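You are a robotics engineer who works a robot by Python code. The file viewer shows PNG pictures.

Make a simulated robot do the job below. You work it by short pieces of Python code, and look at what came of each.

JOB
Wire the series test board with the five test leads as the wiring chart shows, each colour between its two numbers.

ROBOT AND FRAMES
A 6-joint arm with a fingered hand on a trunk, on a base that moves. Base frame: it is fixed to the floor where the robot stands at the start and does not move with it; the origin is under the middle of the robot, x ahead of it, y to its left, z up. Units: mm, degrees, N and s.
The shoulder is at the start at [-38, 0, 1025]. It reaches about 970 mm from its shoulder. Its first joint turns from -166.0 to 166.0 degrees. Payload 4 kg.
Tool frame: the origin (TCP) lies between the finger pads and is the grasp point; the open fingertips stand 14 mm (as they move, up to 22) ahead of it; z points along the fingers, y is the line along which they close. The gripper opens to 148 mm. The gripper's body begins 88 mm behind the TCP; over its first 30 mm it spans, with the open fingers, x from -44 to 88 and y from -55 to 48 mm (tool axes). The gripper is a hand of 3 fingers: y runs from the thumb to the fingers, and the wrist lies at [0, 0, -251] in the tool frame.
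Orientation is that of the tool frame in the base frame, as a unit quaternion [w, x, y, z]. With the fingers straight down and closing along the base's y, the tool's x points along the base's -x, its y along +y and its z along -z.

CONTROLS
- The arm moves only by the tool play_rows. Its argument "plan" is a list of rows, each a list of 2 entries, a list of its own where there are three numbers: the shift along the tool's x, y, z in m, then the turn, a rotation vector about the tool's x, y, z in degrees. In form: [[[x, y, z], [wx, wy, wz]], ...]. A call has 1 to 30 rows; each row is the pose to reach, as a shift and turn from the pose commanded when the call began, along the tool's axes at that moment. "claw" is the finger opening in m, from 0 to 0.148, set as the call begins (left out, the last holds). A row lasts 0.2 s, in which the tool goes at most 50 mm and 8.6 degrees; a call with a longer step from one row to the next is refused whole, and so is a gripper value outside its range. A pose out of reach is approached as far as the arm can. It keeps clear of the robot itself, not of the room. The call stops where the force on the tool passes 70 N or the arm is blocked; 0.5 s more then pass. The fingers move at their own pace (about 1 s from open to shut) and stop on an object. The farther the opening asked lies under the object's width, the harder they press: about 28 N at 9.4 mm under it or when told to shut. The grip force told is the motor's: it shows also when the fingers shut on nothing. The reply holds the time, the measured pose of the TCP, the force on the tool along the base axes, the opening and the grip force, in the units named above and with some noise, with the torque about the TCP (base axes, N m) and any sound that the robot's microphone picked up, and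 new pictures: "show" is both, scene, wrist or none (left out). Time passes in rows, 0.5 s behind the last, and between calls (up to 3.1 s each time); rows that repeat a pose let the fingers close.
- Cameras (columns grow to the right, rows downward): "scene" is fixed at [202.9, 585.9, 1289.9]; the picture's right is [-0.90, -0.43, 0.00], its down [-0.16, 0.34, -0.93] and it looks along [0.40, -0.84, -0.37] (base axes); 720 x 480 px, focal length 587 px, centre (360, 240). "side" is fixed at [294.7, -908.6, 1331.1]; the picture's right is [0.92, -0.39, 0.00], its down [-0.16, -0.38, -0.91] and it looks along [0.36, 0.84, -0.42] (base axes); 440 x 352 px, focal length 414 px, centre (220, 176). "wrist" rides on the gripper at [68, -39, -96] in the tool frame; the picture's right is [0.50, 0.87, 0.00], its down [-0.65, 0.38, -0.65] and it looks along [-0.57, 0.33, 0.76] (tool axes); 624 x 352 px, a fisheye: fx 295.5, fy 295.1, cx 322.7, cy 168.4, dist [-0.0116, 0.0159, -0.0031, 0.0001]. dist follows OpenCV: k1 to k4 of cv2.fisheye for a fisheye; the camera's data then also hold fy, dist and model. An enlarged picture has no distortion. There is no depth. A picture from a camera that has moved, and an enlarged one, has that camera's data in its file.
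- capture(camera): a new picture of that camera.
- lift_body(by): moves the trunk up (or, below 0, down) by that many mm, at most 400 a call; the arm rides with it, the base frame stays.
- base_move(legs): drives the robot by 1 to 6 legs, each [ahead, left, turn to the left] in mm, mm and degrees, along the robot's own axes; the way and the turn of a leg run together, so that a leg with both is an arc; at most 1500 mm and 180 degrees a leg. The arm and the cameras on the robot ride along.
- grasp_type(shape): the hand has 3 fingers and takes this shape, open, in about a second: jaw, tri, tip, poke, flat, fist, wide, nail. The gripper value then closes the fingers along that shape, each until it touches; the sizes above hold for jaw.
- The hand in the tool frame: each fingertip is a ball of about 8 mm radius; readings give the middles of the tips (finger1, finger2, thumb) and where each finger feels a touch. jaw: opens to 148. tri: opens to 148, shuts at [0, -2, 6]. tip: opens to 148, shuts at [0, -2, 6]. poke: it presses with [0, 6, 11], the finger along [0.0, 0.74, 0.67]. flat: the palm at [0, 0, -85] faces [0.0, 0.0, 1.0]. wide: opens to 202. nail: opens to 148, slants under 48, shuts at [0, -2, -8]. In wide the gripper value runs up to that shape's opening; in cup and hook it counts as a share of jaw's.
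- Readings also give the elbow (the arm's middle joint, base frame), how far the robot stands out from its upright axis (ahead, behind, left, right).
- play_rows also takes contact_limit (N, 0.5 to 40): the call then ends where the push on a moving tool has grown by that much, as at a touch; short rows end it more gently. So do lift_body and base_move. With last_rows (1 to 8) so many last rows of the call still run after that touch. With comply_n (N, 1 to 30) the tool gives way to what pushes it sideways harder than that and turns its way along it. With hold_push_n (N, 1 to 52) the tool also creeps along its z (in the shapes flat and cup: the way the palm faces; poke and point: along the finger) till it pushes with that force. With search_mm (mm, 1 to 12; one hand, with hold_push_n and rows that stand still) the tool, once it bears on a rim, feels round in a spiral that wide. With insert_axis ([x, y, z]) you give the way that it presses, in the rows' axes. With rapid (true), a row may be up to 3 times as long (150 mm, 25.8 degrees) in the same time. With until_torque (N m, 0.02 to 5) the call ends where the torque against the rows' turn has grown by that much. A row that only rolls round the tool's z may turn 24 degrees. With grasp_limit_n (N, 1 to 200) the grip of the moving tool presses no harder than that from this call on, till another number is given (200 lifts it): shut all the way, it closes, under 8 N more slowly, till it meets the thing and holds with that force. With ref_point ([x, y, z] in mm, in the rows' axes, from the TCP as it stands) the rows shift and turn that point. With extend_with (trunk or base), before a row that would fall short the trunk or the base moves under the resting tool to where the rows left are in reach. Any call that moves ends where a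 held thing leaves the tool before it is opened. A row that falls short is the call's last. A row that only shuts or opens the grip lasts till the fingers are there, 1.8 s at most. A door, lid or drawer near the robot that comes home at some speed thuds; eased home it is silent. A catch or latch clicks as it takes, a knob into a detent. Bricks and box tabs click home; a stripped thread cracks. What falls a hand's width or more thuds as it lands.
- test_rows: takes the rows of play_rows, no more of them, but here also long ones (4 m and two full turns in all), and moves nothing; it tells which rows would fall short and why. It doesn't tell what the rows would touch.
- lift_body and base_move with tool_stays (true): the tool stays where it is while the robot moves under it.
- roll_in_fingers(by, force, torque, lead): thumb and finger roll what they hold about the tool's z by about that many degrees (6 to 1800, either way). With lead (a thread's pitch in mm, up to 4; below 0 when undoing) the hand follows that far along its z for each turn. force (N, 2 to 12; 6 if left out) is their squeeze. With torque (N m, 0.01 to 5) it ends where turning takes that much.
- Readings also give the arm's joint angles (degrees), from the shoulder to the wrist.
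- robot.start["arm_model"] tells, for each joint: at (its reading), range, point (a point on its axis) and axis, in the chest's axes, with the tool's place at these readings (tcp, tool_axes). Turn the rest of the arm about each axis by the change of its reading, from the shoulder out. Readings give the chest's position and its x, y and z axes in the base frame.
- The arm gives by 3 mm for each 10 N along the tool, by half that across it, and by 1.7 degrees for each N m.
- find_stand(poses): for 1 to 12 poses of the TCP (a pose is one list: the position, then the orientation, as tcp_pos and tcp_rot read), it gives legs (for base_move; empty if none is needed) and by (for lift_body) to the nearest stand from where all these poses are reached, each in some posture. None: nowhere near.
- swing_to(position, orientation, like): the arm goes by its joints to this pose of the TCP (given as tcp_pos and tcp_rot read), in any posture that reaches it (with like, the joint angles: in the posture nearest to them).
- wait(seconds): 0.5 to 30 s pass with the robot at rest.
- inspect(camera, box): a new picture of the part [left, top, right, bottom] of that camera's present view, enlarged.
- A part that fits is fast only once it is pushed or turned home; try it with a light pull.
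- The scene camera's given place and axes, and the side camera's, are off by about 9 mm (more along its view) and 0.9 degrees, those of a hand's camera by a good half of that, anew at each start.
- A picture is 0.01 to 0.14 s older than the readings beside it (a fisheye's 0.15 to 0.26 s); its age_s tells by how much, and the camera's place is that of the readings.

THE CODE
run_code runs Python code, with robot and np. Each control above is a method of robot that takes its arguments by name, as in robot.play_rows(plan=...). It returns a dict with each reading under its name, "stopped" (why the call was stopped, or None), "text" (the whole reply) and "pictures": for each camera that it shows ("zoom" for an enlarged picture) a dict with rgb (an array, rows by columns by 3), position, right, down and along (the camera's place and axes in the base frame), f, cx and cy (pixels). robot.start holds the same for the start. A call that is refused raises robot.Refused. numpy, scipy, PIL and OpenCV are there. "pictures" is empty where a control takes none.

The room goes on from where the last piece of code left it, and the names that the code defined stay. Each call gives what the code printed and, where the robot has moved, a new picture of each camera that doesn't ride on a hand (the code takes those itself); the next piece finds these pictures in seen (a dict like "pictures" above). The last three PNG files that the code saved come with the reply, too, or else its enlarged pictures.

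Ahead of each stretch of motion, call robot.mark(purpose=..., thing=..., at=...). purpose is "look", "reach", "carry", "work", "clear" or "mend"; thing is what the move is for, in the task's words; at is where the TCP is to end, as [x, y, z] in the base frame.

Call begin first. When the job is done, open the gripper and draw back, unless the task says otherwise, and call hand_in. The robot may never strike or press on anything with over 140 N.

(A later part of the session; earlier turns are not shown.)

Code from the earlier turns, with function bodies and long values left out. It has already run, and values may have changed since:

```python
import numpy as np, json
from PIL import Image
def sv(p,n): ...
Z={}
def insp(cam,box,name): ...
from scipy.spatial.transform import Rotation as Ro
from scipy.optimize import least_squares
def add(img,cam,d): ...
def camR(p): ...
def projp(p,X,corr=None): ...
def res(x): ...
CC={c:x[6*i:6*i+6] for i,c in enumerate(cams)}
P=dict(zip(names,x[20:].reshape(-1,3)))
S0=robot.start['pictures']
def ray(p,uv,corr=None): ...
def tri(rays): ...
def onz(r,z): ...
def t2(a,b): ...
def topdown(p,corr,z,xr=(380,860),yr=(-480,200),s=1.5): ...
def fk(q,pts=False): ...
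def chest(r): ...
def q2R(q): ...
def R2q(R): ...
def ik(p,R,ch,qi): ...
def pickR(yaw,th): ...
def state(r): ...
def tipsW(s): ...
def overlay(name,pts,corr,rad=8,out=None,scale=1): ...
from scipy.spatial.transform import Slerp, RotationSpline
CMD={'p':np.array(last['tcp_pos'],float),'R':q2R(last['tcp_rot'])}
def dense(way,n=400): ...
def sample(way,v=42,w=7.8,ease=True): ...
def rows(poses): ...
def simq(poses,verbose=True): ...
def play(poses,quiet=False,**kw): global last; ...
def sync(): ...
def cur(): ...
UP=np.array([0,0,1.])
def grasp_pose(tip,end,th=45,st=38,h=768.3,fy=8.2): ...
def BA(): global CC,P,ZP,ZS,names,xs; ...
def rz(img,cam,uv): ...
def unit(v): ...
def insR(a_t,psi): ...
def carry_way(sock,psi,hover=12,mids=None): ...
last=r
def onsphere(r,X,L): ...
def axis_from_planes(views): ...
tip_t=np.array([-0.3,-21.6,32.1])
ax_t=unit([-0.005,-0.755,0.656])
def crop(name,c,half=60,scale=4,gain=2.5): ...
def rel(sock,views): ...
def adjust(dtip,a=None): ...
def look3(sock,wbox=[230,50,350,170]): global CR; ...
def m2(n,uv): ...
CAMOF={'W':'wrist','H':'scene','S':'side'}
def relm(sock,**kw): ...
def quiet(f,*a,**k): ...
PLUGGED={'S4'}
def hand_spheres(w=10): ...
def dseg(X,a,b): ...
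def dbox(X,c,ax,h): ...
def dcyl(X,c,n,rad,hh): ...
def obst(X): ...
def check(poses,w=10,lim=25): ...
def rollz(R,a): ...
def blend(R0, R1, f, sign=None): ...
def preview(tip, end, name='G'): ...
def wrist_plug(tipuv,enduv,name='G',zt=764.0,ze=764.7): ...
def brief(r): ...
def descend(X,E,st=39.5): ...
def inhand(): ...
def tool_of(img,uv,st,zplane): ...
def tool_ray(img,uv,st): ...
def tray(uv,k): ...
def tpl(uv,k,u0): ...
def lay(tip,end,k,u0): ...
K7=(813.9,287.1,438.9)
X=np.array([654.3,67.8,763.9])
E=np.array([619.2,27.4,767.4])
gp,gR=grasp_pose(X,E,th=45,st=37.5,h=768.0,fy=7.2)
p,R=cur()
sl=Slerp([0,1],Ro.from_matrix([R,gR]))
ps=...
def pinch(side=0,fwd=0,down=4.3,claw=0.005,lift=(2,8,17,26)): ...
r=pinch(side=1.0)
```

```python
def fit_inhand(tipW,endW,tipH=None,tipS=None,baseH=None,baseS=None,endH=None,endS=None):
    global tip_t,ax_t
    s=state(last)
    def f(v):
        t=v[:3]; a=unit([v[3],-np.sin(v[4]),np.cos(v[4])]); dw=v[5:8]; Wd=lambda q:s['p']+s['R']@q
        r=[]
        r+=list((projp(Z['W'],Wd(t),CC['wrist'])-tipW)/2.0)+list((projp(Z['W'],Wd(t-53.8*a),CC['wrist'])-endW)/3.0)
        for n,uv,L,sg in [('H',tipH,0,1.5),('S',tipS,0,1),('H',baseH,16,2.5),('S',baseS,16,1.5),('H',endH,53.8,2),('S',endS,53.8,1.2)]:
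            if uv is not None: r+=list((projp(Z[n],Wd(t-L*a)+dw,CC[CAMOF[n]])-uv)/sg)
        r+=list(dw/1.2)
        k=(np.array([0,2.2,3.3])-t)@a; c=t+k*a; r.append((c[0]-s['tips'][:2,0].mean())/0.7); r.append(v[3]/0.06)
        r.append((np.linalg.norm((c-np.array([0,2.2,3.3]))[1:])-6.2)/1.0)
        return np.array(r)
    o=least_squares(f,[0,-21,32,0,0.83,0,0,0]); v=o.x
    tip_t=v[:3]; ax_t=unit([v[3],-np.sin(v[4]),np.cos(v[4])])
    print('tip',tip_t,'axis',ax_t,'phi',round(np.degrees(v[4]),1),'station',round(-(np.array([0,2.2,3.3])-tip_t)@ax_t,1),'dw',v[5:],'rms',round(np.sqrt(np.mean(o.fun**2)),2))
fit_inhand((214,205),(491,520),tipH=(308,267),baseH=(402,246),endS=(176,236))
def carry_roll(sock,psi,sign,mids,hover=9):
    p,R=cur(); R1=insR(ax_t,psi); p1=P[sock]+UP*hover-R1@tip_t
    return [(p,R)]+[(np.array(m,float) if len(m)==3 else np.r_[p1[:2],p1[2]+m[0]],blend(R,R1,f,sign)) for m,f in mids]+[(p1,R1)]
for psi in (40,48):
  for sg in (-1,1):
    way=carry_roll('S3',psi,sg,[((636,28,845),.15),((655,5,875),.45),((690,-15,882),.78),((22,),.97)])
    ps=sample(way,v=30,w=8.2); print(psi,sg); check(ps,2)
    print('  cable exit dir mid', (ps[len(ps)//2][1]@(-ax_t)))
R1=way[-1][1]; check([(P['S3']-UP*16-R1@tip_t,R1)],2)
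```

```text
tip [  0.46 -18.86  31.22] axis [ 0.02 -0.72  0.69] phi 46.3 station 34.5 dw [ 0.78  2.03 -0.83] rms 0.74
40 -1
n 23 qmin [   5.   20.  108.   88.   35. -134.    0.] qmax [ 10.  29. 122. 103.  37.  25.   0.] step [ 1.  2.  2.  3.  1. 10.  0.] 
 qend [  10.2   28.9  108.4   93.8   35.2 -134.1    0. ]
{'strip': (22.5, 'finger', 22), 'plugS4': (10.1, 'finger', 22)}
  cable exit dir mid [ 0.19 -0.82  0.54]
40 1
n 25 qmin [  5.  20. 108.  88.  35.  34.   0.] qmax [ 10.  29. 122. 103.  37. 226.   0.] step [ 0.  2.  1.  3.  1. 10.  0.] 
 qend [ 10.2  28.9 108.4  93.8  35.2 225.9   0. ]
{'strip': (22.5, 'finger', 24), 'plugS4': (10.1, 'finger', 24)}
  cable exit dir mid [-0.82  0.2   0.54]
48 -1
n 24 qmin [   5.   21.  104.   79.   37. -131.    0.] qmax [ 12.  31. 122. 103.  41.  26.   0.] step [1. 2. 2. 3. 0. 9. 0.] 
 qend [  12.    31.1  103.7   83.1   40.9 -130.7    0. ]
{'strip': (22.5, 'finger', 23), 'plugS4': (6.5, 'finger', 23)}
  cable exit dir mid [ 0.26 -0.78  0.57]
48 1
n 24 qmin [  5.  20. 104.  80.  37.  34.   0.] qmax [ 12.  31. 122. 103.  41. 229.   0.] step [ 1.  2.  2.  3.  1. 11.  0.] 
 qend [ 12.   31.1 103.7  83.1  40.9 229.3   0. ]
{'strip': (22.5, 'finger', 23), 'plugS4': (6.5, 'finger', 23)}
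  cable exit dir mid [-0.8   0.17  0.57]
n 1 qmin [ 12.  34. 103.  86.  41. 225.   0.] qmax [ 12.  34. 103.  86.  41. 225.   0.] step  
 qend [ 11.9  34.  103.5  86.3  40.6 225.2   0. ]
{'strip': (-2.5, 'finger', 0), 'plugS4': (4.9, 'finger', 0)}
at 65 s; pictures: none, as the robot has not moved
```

```python
way=carry_roll('S3',40,-1,[((636,28,845),.15),((655,5,878),.45),((692,-14,888),.78),((26,),.97)],hover=7)
ps=sample(way,v=30,w=8.2)
robot.mark(purpose='carry',thing='black test lead to socket 3',at=[float(v) for v in way[-1][0]])
r=play(ps,quiet=True); brief(r)
def wide(sock,name='h8'):
    a=projp(S0['scene'],P[sock]+[0,0,14],CC['scene']); quiet(insp,'scene',[a[0]-75,a[1]-50,a[0]+105,a[1]+70],name)
wide('S3'); look3('S3')
```

```text
cmd-meas [ 1.52 -0.16 -0.79] [0.13 0.14 0.4 ]
{'stopped': None, 'tcp_pos': [714.0, -26.0, 842.0], 'ft_force': [0.3, 0.0, 0.9], 'width': 10.0, 'grip_force': 16.4, 'fingertips': [[9.5, 1.5, 4.3], [-9.9, 2.0, 3.7], [-0.4, -4.8, 2.5]], 'touch': [[5.1, 3.5, 7.3], [-5.2, 2.3, 6.8], None], 'heard': None}
at 70 s; pictures: scene, side, h8.png, m.png
```

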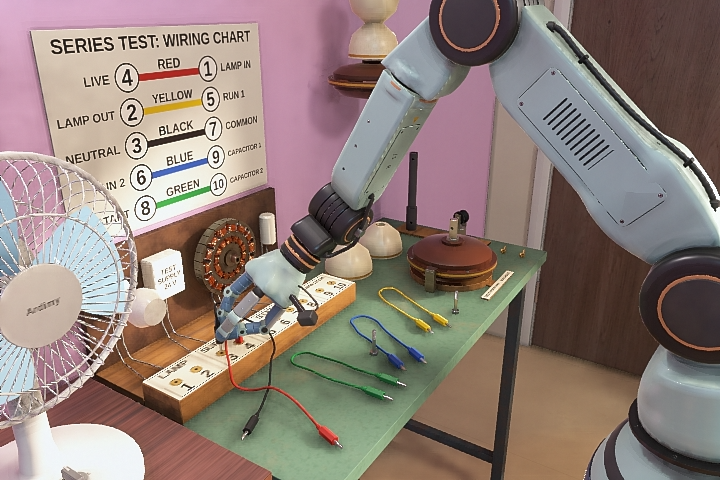

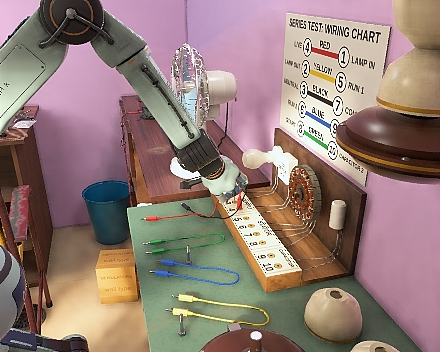

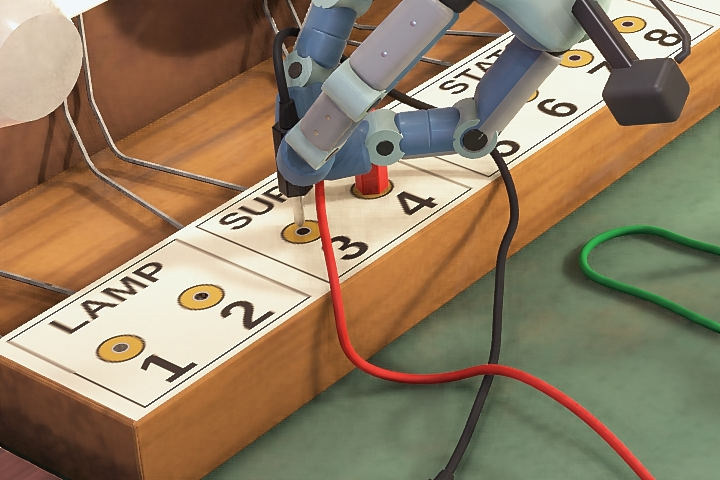

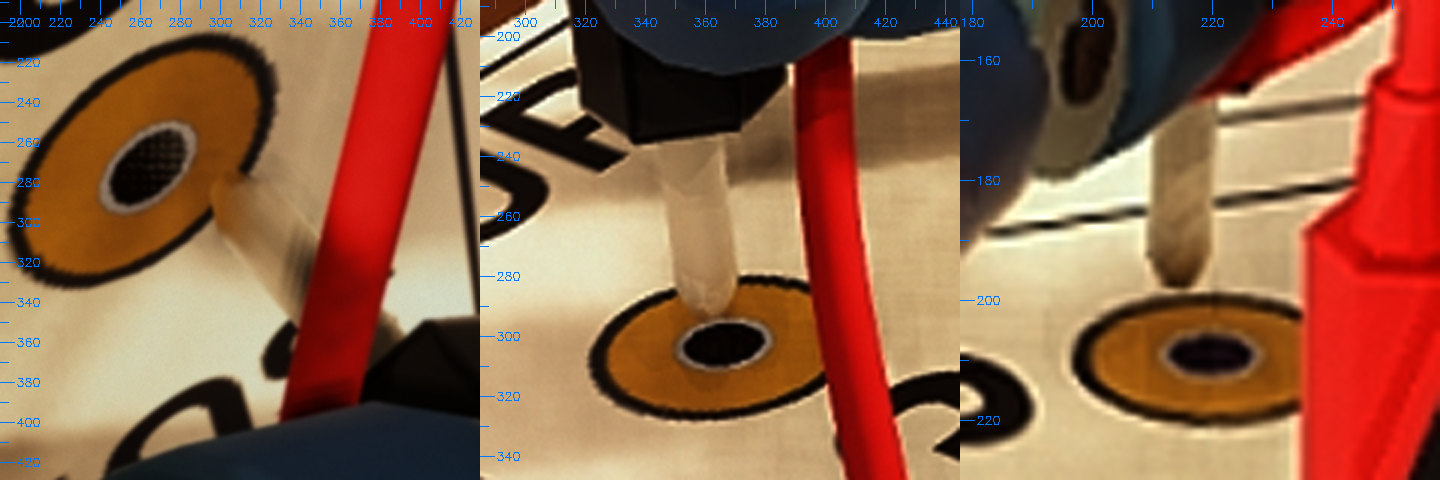

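```python
o=relm('S3',W=((221,186),(148,168)),H=((708,312),(724,344)),S=((1176,284),(1211,355)))
def leanm(**kw):
    a,sg=axis_from_planes([(n,CAMOF[n],m2(n,v[0]),m2(n,v[1])) for n,v in kw.items()]); a*=-np.sign(a[2]); print('axis',a,sg); return a
a=leanm(W=((221,186),(372,358)),H=((708,312),(690,140)),S=((1176,284),(1185,100)))
Image.fromarray(np.asarray(Z['W']['rgb'])).save('W.png')
quiet(insp,'wrist',[150,0,500,300],'W2')
```

```text
offset (array([-1.16,  2.31,  4.15]), [0.2, 0.1, 0.2])
axis [-0.02  0.01 -1.  ] [1.27 1.18 0.01]
at 70 s; pictures: W.png, W2.png
```

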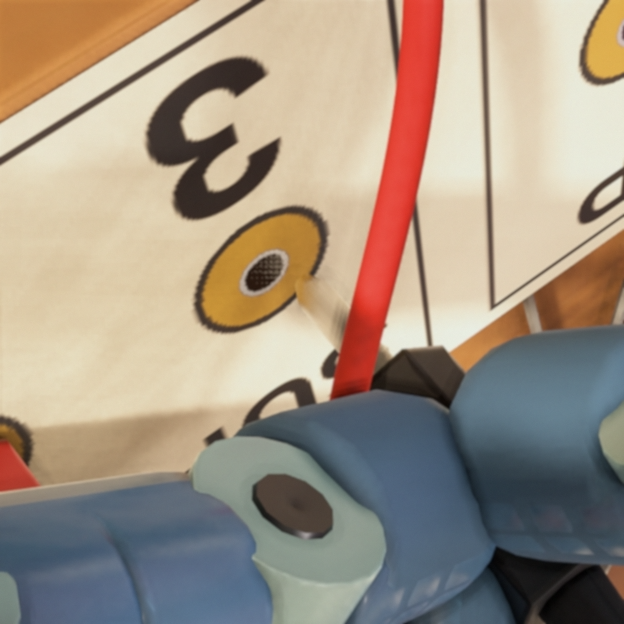

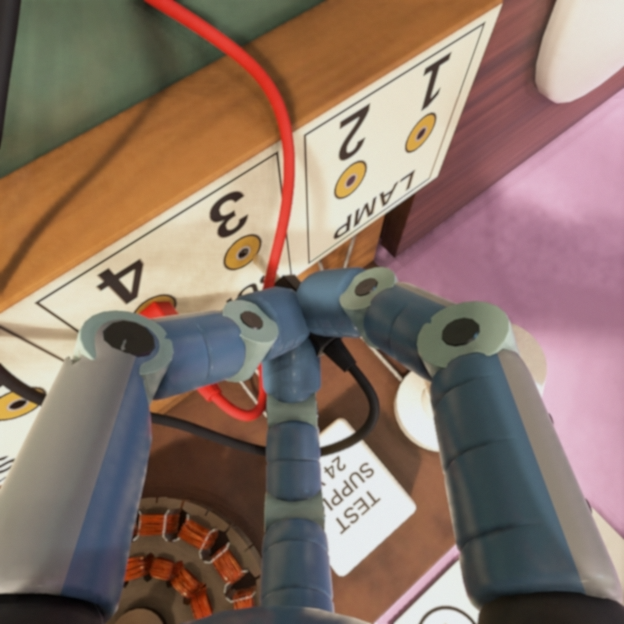

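```python
def enter(o,a=None,depth=9):
    p1,R=adjust([-o[0],-o[1],0],a); h=o[2]
    zs=[max(h-1,2.5),2.2,1,-0.5,-2.5,-5,-7.5,-depth]
    r=play([(p1+UP*(z-h),R) for z in zs],quiet=True,contact_limit=4.5); brief(r); return r
robot.mark(purpose='work',thing='black test lead into socket 3',at=[float(v) for v in CMD['p']-[o[0],o[1],o[2]+16]])
z0=last['tcp_pos'][2]-o[2]
r=enter(o); print('depth',z0-r['tcp_pos'][2]); wide('S3'); look3('S3')
```

```text
cmd-meas [ 0.15  0.28 -0.31] [0. 0. 0.]
{'stopped': "stopped in row 8: the force on the tool changed by as much as was asked; the commanded pose now lies on the row's line, as far along as the tool got", 'tcp_pos': [716.4, -28.1, 830.9], 'ft_force': [-0.2, -1.2, 1.1], 'width': 5.2, 'grip_force': 3.3, 'fingertips': [[10.0, 3.6, 4.2], [-8.0, 4.0, 5.4], [0.6, -6.5, 4.0]], 'touch': [[5.3, 4.4, 8.7], [-3.1, 4.2, 7.6], None], 'heard': None}
depth 6.9495073229930995
at 74 s; pictures: scene, side, h8.png, m.png
```

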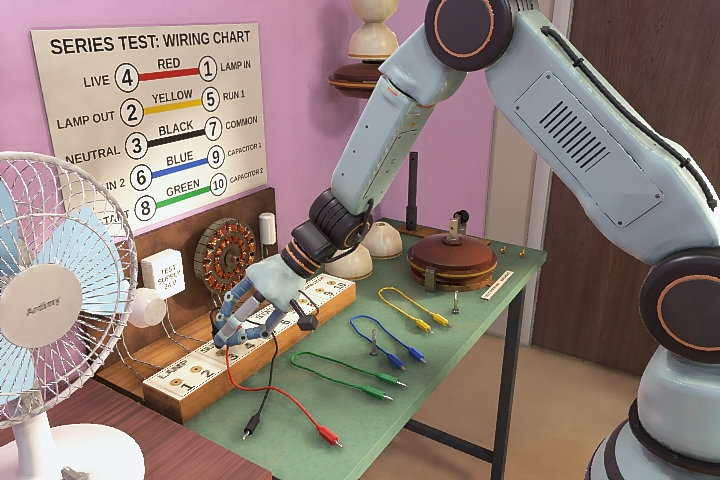

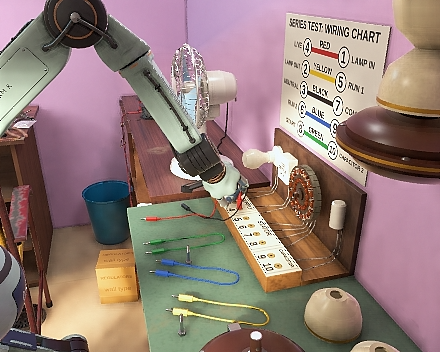

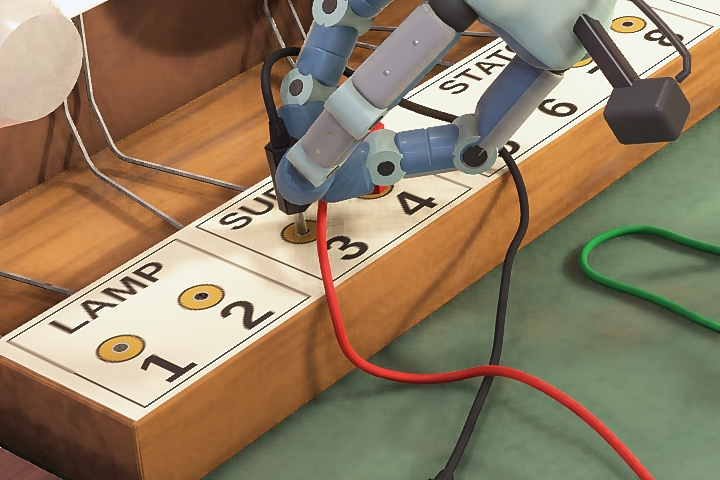

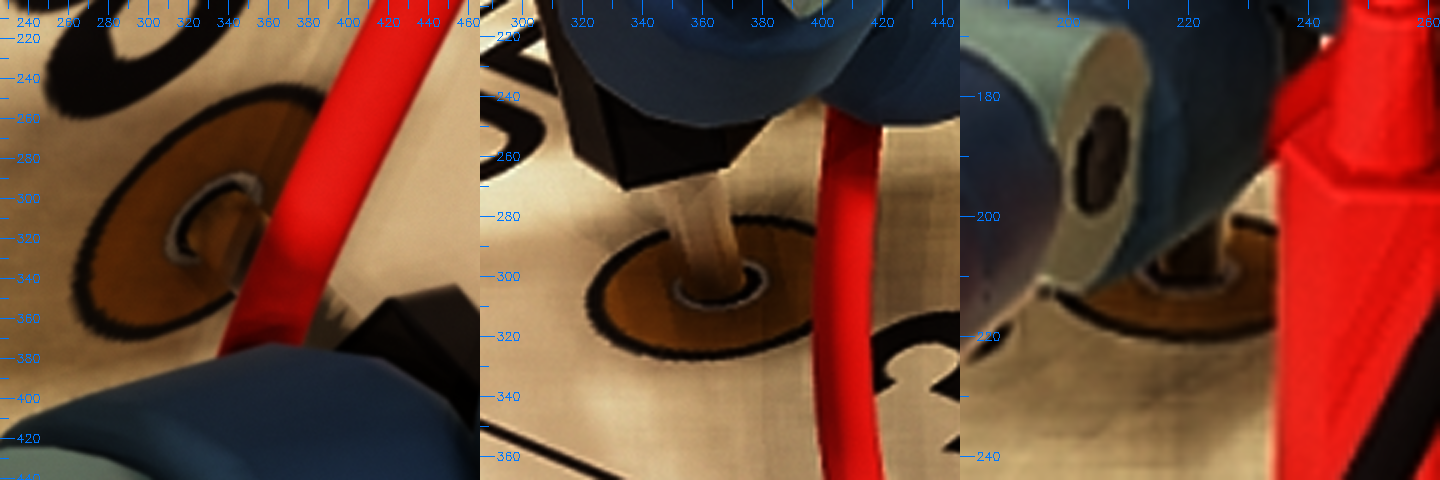

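```python
quiet(insp,'wrist',[235,55,385,205],'W3')
a=projp(S0['scene'],P['S3']+[0,0,25],CC['scene']); quiet(insp,'scene',[a[0]-45,a[1]-30,a[0]+45,a[1]+30],'H3')
b=projp(S0['side'],P['S3']+[0,0,25],CC['side']); quiet(insp,'side',[b[0]-30,b[1]-24,b[0]+30,b[1]+24],'S3'); overlay('S3',[],CC['side'],scale=2)
```

```text
at 74 s; pictures: W3.png, H3.png, S3.png
```

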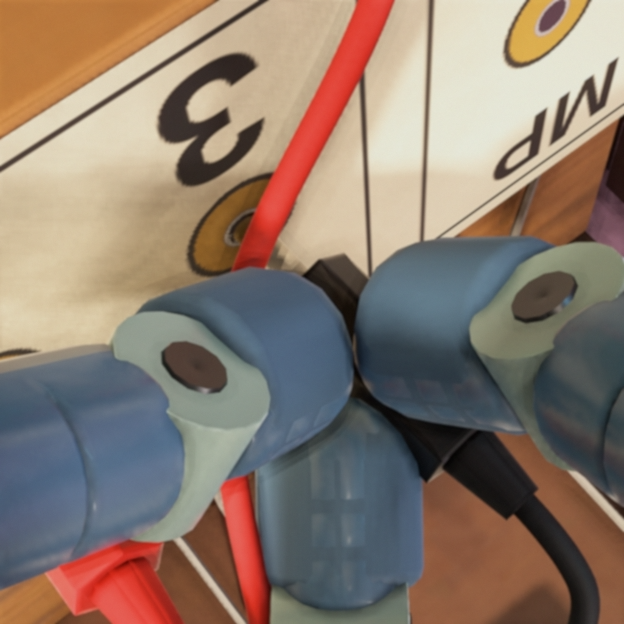

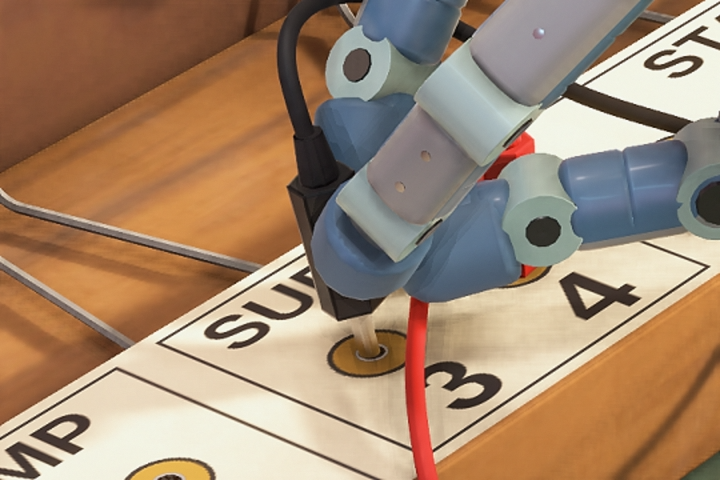

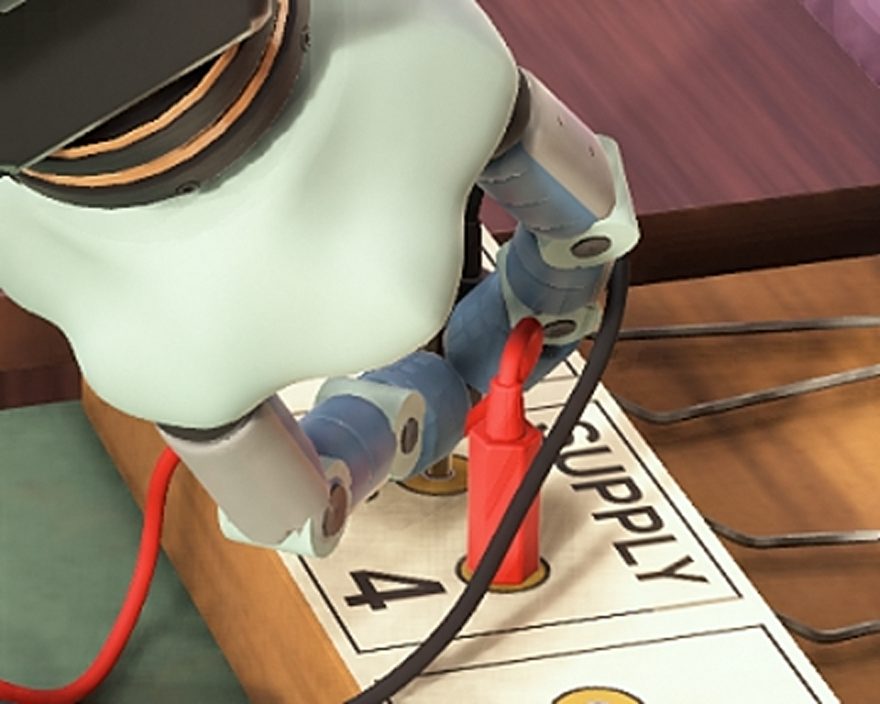

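```python
d,e=rel('S3',[('W3','wrist',(524,505),(240,228)),('H3','scene',(309,133),(370,351)),('S3','side',(235,141),(220,236.5))]); print(d,e)
p,R=cur()
r=play([(p,R)],quiet=True,claw=0.0,grasp_limit_n=22); brief(r)
quiet(insp,'wrist',[235,55,385,205],'W3')
quiet(insp,'scene',[a[0]-45,a[1]-30,a[0]+45,a[1]+30],'H3')
quiet(insp,'side',[b[0]-30,b[1]-24,b[0]+30,b[1]+24],'S3'); overlay('S3',[],CC['side'],scale=2)
```

```text
[ 6.61  1.86 45.21] [5.5, 2.2, 7.2]
cmd-meas [ 0.05  0.28 -0.71] [-0.04 -0.1  -0.04]
{'stopped': None, 'tcp_pos': [716.5, -28.1, 831.3], 'ft_force': [-0.3, -0.1, 2.3], 'width': 4.0, 'grip_force': 8.8, 'fingertips': [[10.9, 4.0, 5.7], [-8.8, 4.2, 6.1], [-0.1, -4.9, 4.9]], 'touch': [[6.0, 5.2, 10.1], [-5.5, 4.7, 9.5], None], 'heard': None}
at 75 s; pictures: scene, side, W3.png, H3.png, S3.png
```

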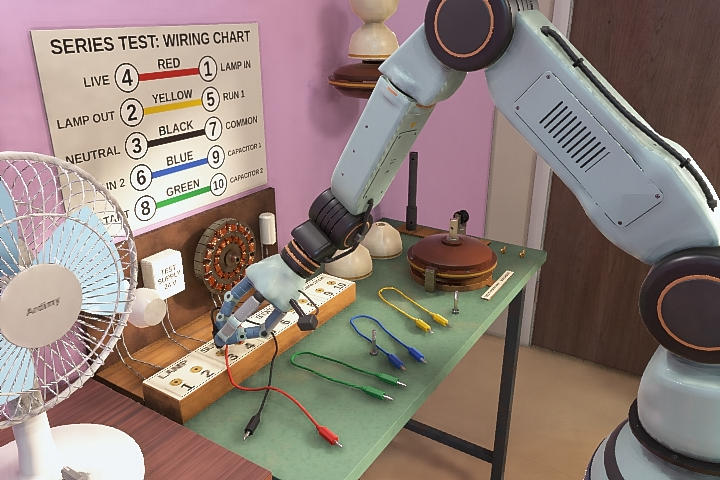

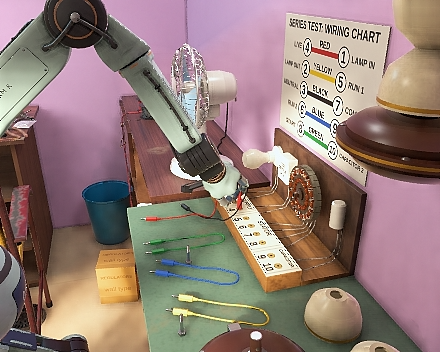

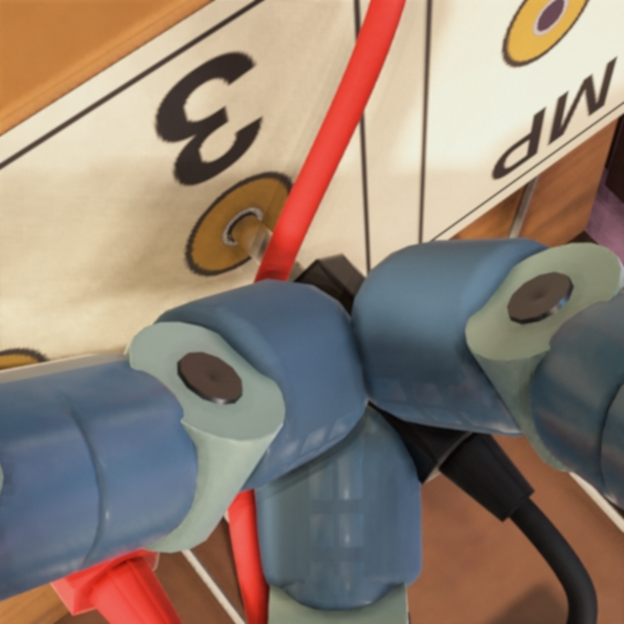

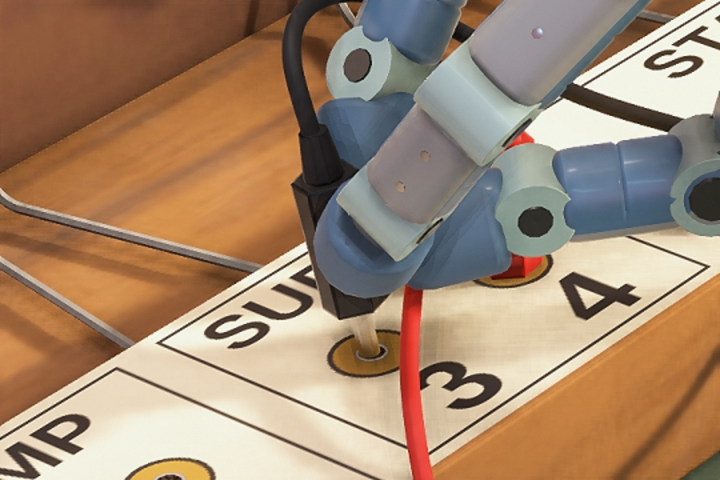

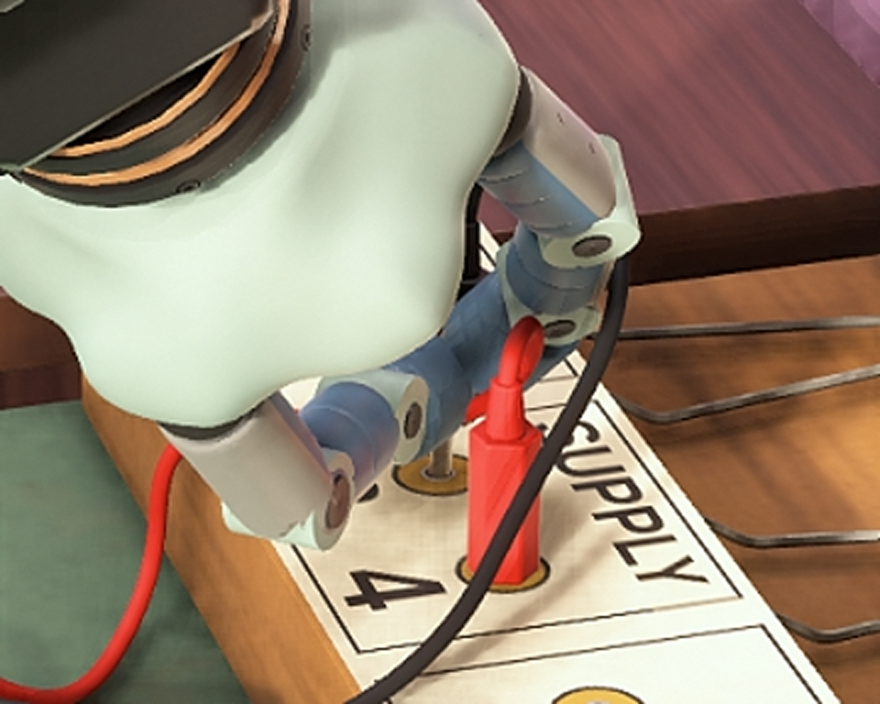

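```python
d,e=rel('S3',[('W3','wrist',(517,505),(240,228)),('H3','scene',(313,131),(370,351))]); print(d,e,np.linalg.norm(d))
ax,sg=axis_from_planes([('W3','wrist',(240,228),(517,505)),('H3','scene',(370,351),(313,131))]); print(ax*np.sign(ax[2]))
ax,sg=axis_from_planes([('S3','side',(220.5,236.5),(235,141)),('H3','scene',(370,351),(313,131))]); print(ax*np.sign(ax[2]))
s=state(last); print('planned axis',-(s['R']@ax_t),'planned tip',s['p']+s['R']@tip_t-P['S3'])
```

```text
[ 5.02  3.83 49.42] [0.2, 0.2] 49.82390884883082
[0.1  0.08 0.99]
[0.15 0.03 0.99]
planned axis [-0.  0.  1.] planned tip [ 1.05 -2.04 -2.91]
at 75 s; pictures: none, as the robot has not moved
```

```python
def about(pose,c,rv):
    Q=Ro.from_rotvec(np.radians(rv)).as_matrix(); return (c+Q@(pose[0]-c),Q@pose[1])
ld=unit([0.8,0.6,0]); rv=np.cross(ld,UP)*4.0
robot.mark(purpose='mend',thing='black test lead into socket 3',at=[float(v) for v in CMD['p']-ld*3.5])
p,R=about(cur(),P['S3'],rv); p=p-ld*1.2+UP*0.3
r=play(sample([cur(),(p,R)],v=2,w=2,ease=False)+[(p,R)],quiet=True,grasp_limit_n=200); brief(r)
quiet(insp,'wrist',[235,55,385,205],'W3')
quiet(insp,'scene',[a[0]-45,a[1]-30,a[0]+45,a[1]+30],'H3')
```

```text
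cmd-meas [-0.56  1.65 -1.56] [-0.46  0.15 -0.23]
{'stopped': None, 'tcp_pos': [714.4, -31.5, 831.7], 'ft_force': [1.7, -0.3, 1.9], 'width': 2.8, 'grip_force': 20.5, 'fingertips': [[9.5, 4.2, 5.3], [-8.6, 3.2, 6.4], [0.2, -2.7, 1.9]], 'touch': [[4.9, 4.0, 8.7], [-5.1, 4.5, 9.7], None], 'heard': None}
at 77 s; pictures: scene, side, W3.png, H3.png
```

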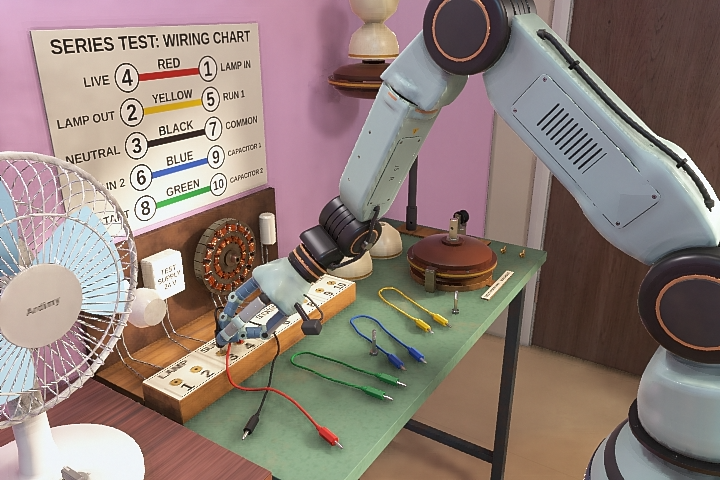

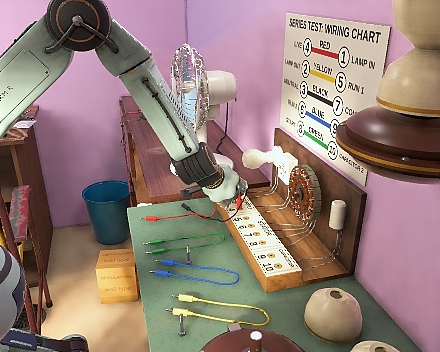

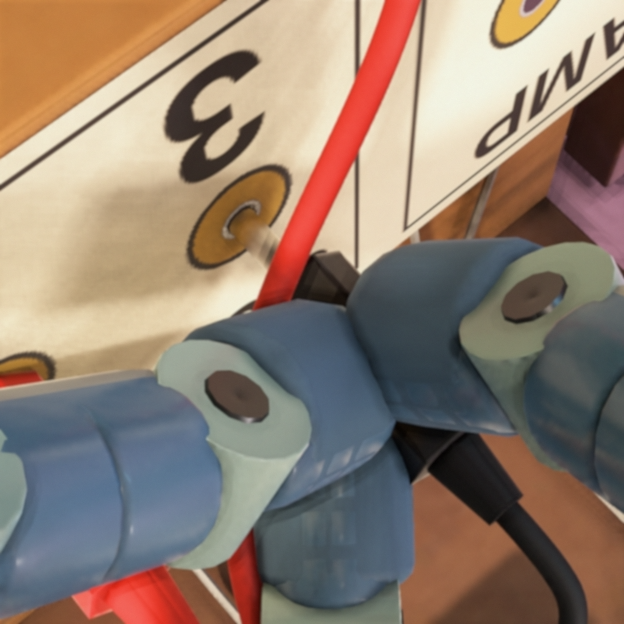

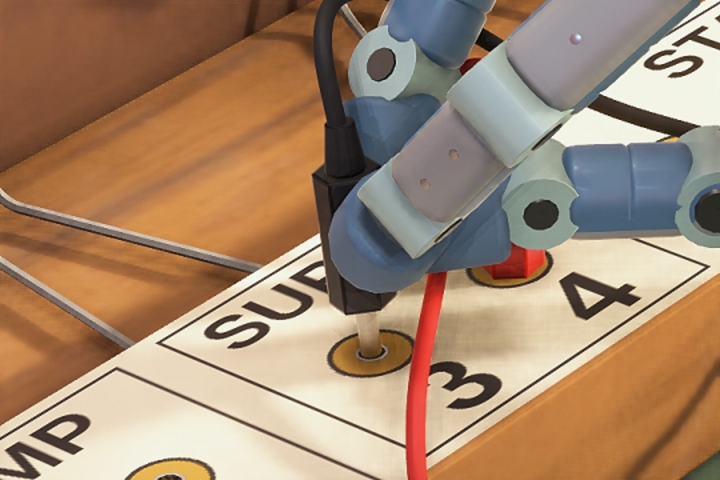

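```python
d,e=rel('S3',[('W3','wrist',(508,510),(241,220)),('H3','scene',(340,121),(370,351))]); print(d,e,np.linalg.norm(d))
robot.mark(purpose='work',thing='black test lead into socket 3',at=[float(v) for v in CMD['p']-UP*13])
p,R=cur(); p=p-np.r_[d[:2],0]*0.6
r=play([(p-UP*z,R) for z in (1.5,3.5,6,8.5,11,13.5,16,18,19.5)],contact_limit=18)
wide('S3'); look3('S3')
```

```text
[ 2.07 -0.56 49.95] [0.1, 0.1] 49.991989556543736
time: 78.7
tcp_pos: [712.7, -30.3, 817.6]
tcp_rot: [0.19, 0.372, 0.823, 0.385]
ft_force: [1.7, -0.1, 14.6]
wrist_torque: [-0.15, -0.13, 0.03]
width: 2.3
grip_force: 28.1
shape: jaw
fingertips: [[8.0, 5.0, 6.0], [-8.8, 4.3, 6.7], [-0.1, 0.9, 1.1]]
touch: [[4.1, 6.5, 7.7], [-4.8, 5.1, 9.8], -]
joint angles: [11.5, 33.0, 0.0, 110.5, 105.7, 40.3, -148.1]
elbow: [384.7, -107.1, 1272.1]
joints allow a turn about the tool's z of: [320.0, -20.0]
trunk travel left (down, up): [-175.0, 142.0]
robot x, y, heading: [139.7, -56.6, 0.2]
stands out: [600.0, 313.0, 359.0, 260.0]
chest position: [71.5, -58.1, 1030.5]
chest axes: [[0.9824, 0.0016, -0.1866], [-0.0016, 1.0, 0.0001], [0.1866, 0.0002, 0.9824]]
heard: snap
cmd-meas [-0.1   0.79 -6.96] [-0.31  0.47 -0.2 ]
at 79 s; pictures: scene, side, h8.png, m.png
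```

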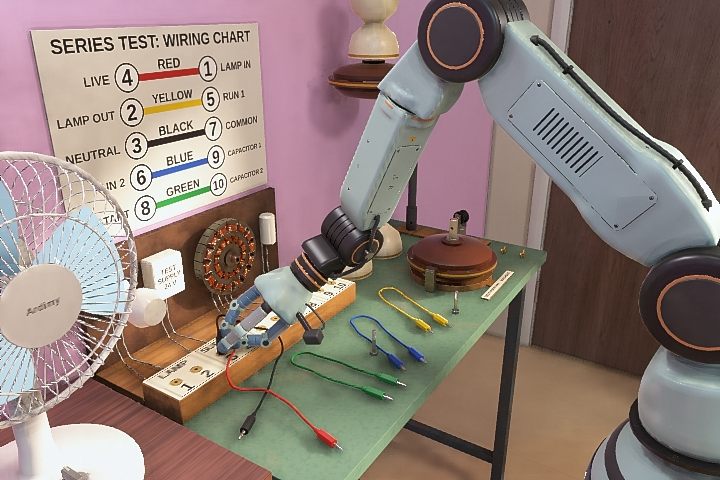

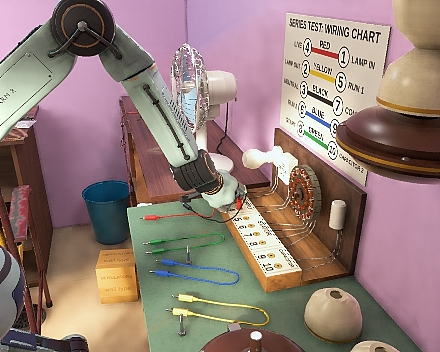

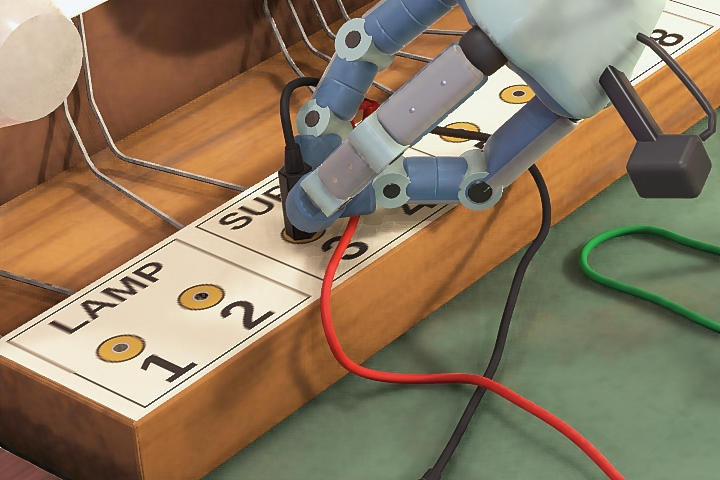

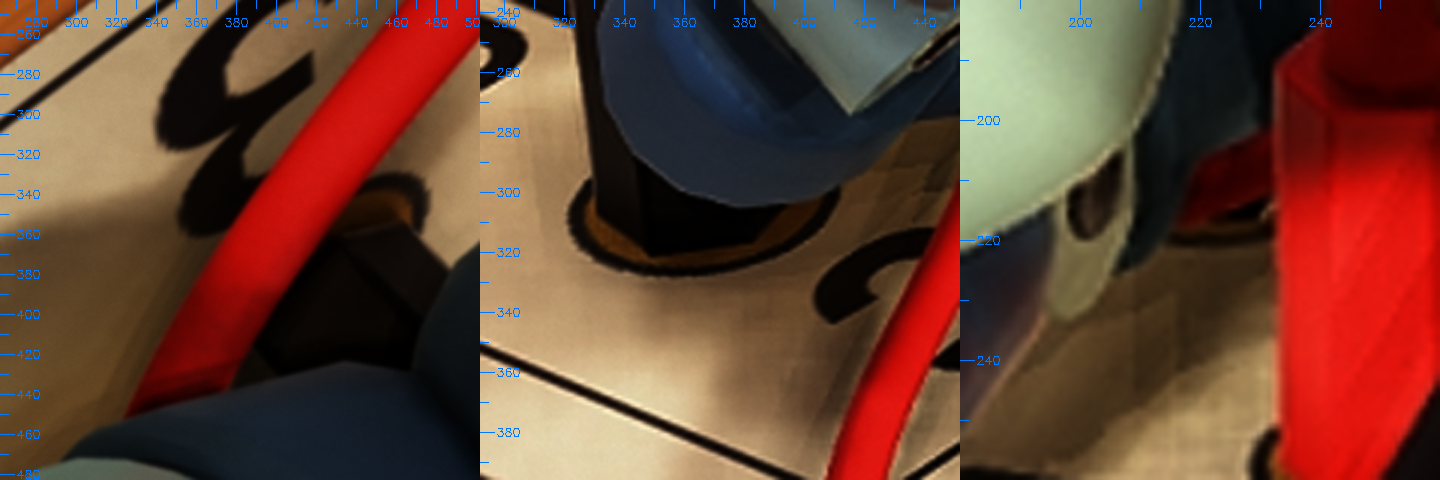

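```python
def pulltest():
    p,R=cur(); up=last['ft_force'][2]/2.1+1.3
    r=play([(p+UP*z,R) for z in (up*0.55,up,up,up)],quiet=True); print('pull',r.get('mean force'),r['tcp_pos'])
def release(what,path=((3,9),(8,24),(16,42),(34,58),(52,68)),claw=0.022):
    p,R=cur(); hz=unit([R[0,2],R[1,2],0])
    robot.mark(purpose='clear',thing=what,at=[float(v) for v in p-hz*path[-1][0]+UP*path[-1][1]])
    r=play([(p-hz*b+UP*z,R) for b,z in path],claw=claw,quiet=True); brief(r)
def survey():
    quiet(insp,'scene',[140,270,410,450],'h11'); quiet(insp,'side',[130,165,300,301],'s11'); overlay('s11',[],CC['side'],scale=2)
pulltest(); release('black test lead in socket 3'); PLUGGED.add('S3'); survey()
```

```text
cmd-meas [-1.1   0.09 -1.31] [ 0.04 -0.25 -0.16]
pull [1.7, 0.57, -1.66] [713.7, -29.6, 820.2]
cmd-meas [ 1.54  2.68 -1.51] [-0.31 -0.03 -0.  ]
{'stopped': None, 'tcp_pos': [670.8, -65.1, 888.4], 'ft_force': [0.3, -1.0, -0.1], 'width': 22.9, 'grip_force': 0.0, 'fingertips': [[15.7, 8.2, 6.6], [-16.5, 9.7, 6.2], [-0.7, -20.0, 4.9]], 'touch': None, 'heard': None}
at 81 s; pictures: scene, side, h11.png, s11.png
```

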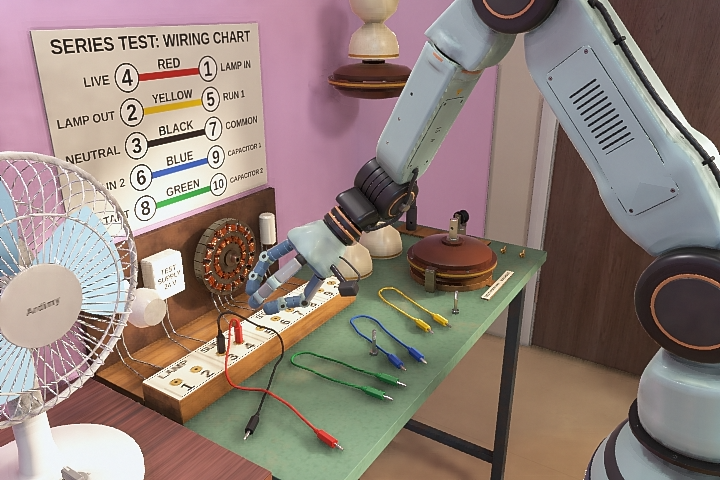

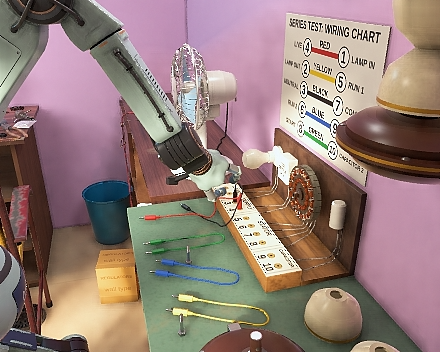

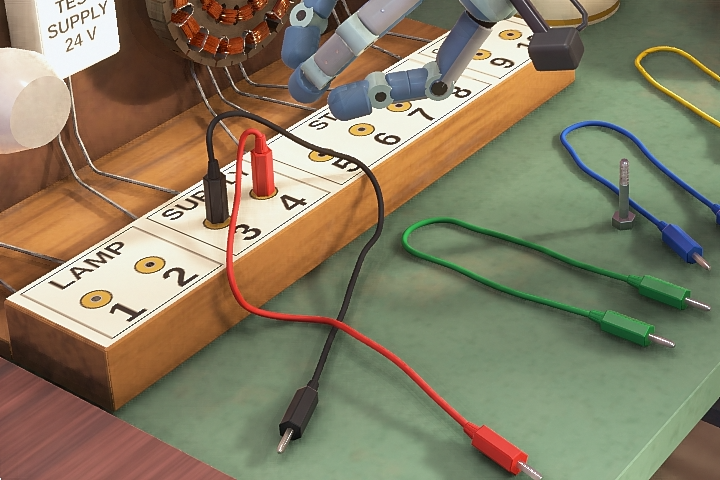

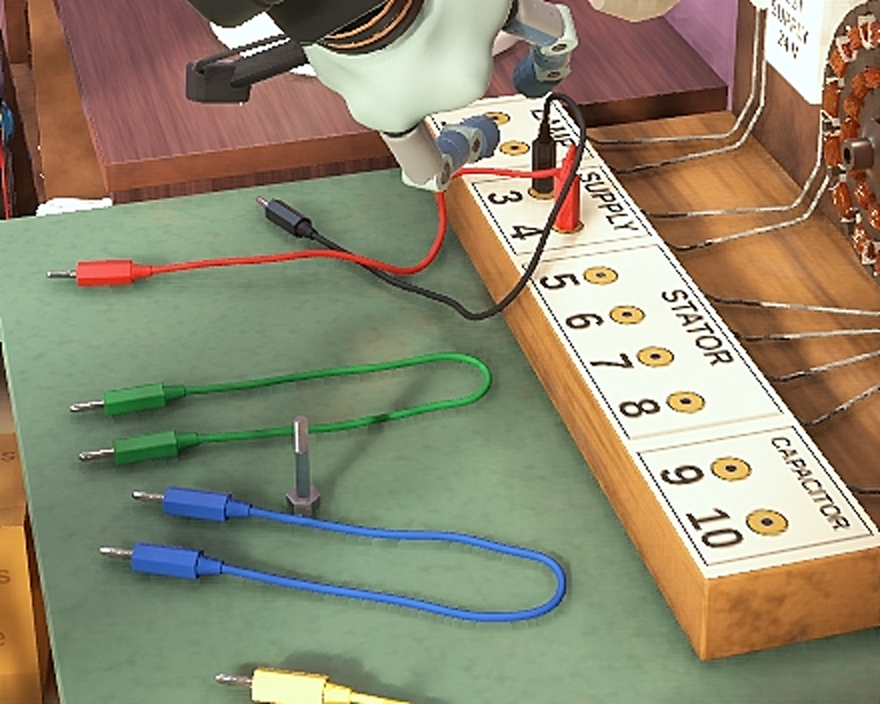

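```python
def zoomplug(c,name=''):
    a=projp(S0['scene'],c,CC['scene']); b=projp(S0['side'],c,CC['side'])
    quiet(insp,'scene',[a[0]-45,a[1]-30,a[0]+45,a[1]+30],'H'); quiet(insp,'side',[b[0]-30,b[1]-24,b[0]+30,b[1]+24],'S'); overlay('S',[],CC['side'],scale=2)
def plug2(tH,eH,tS,eS):
    X,e1=tri([rz('H','scene',tH),rz('S','side',np.array(tS)/2)]); E,e2=tri([rz('H','scene',eH),rz('S','side',np.array(eS)/2)]); d=X-E
    print('tip',X,e1,'end',E,e2,'len',round(np.linalg.norm(d),1),'yaw',round(np.degrees(np.arctan2(d[1],d[0])),1)); return X,E
zoomplug(np.array([492,38,765.]))
```

```text
at 81 s; pictures: H.png, S.png
```

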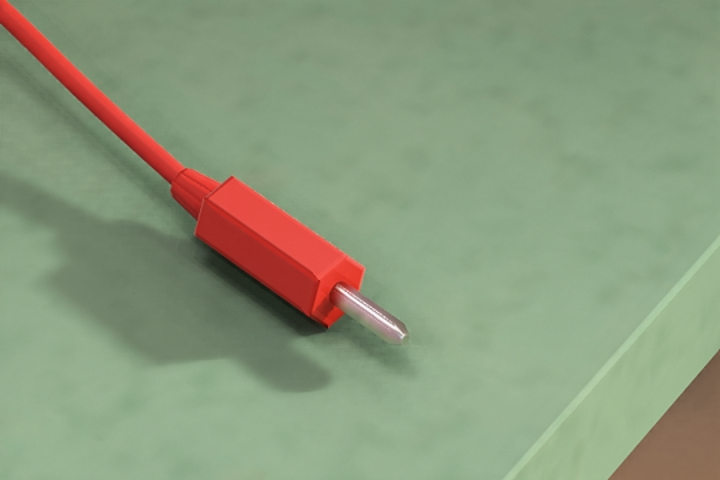

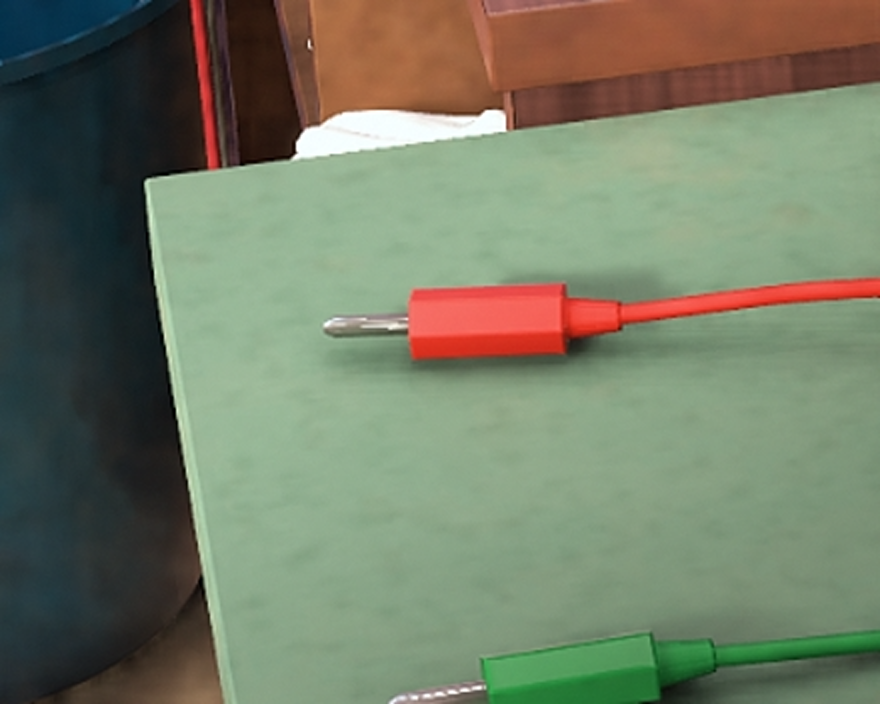

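```python
X,E=plug2((406,338),(177,180),(323,327),(621,315))
gp,gR=grasp_pose(X,E,th=45,st=38.5,h=768.0,fy=7.2); print(gp)
def slerpR(R0,R1,f): return Slerp([0,1],Ro.from_matrix([R0,R1]))(f).as_matrix()
p,R=cur()
way=[(p,R),(np.array([610,-30,885.]),slerpR(R,gR,.4)),(np.array([535,18,850.]),slerpR(R,gR,.8)),(gp+[0,0,15],gR)]
ps=sample(way,v=36,w=7.2); check(ps,23,40)
```

```text
tip [474.7   55.31 764.83] [0.0, 0.0] end [526.31  38.21 765.03] [0.4, 0.4] len 54.4 yaw 161.7
[510.44  43.47 777.33]
n 17 qmin [  -5.   15.   85.   12.   31. -133.    0.] qmax [ 16.  44. 117.  91.  83.  15.   0.] step [ 2.  5.  3. 14.  5. 19.  0.] 
 qend [-4.7 43.9 85.1 15.5 83.  15.4  0. ]
{}
at 81 s; pictures: none, as the robot has not moved
```

```python
robot.mark(purpose='reach',thing='red test lead, second plug',at=list(map(float,gp)))
r=play(ps,claw=0.024,quiet=True); brief(r); preview(X,E)
```

```text
cmd-meas [ 0.04  1.07 -1.57] [-0.19 -0.2  -0.21]
{'stopped': None, 'tcp_pos': [510.4, 42.4, 793.9], 'ft_force': [0.1, 0.0, 0.2], 'width': 24.0, 'grip_force': 0.1, 'fingertips': [[16.8, 10.3, 6.1], [-16.5, 9.7, 6.2], [0.2, -19.5, 5.7]], 'touch': None, 'heard': None}
at 85 s; pictures: scene, side, G.png
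```

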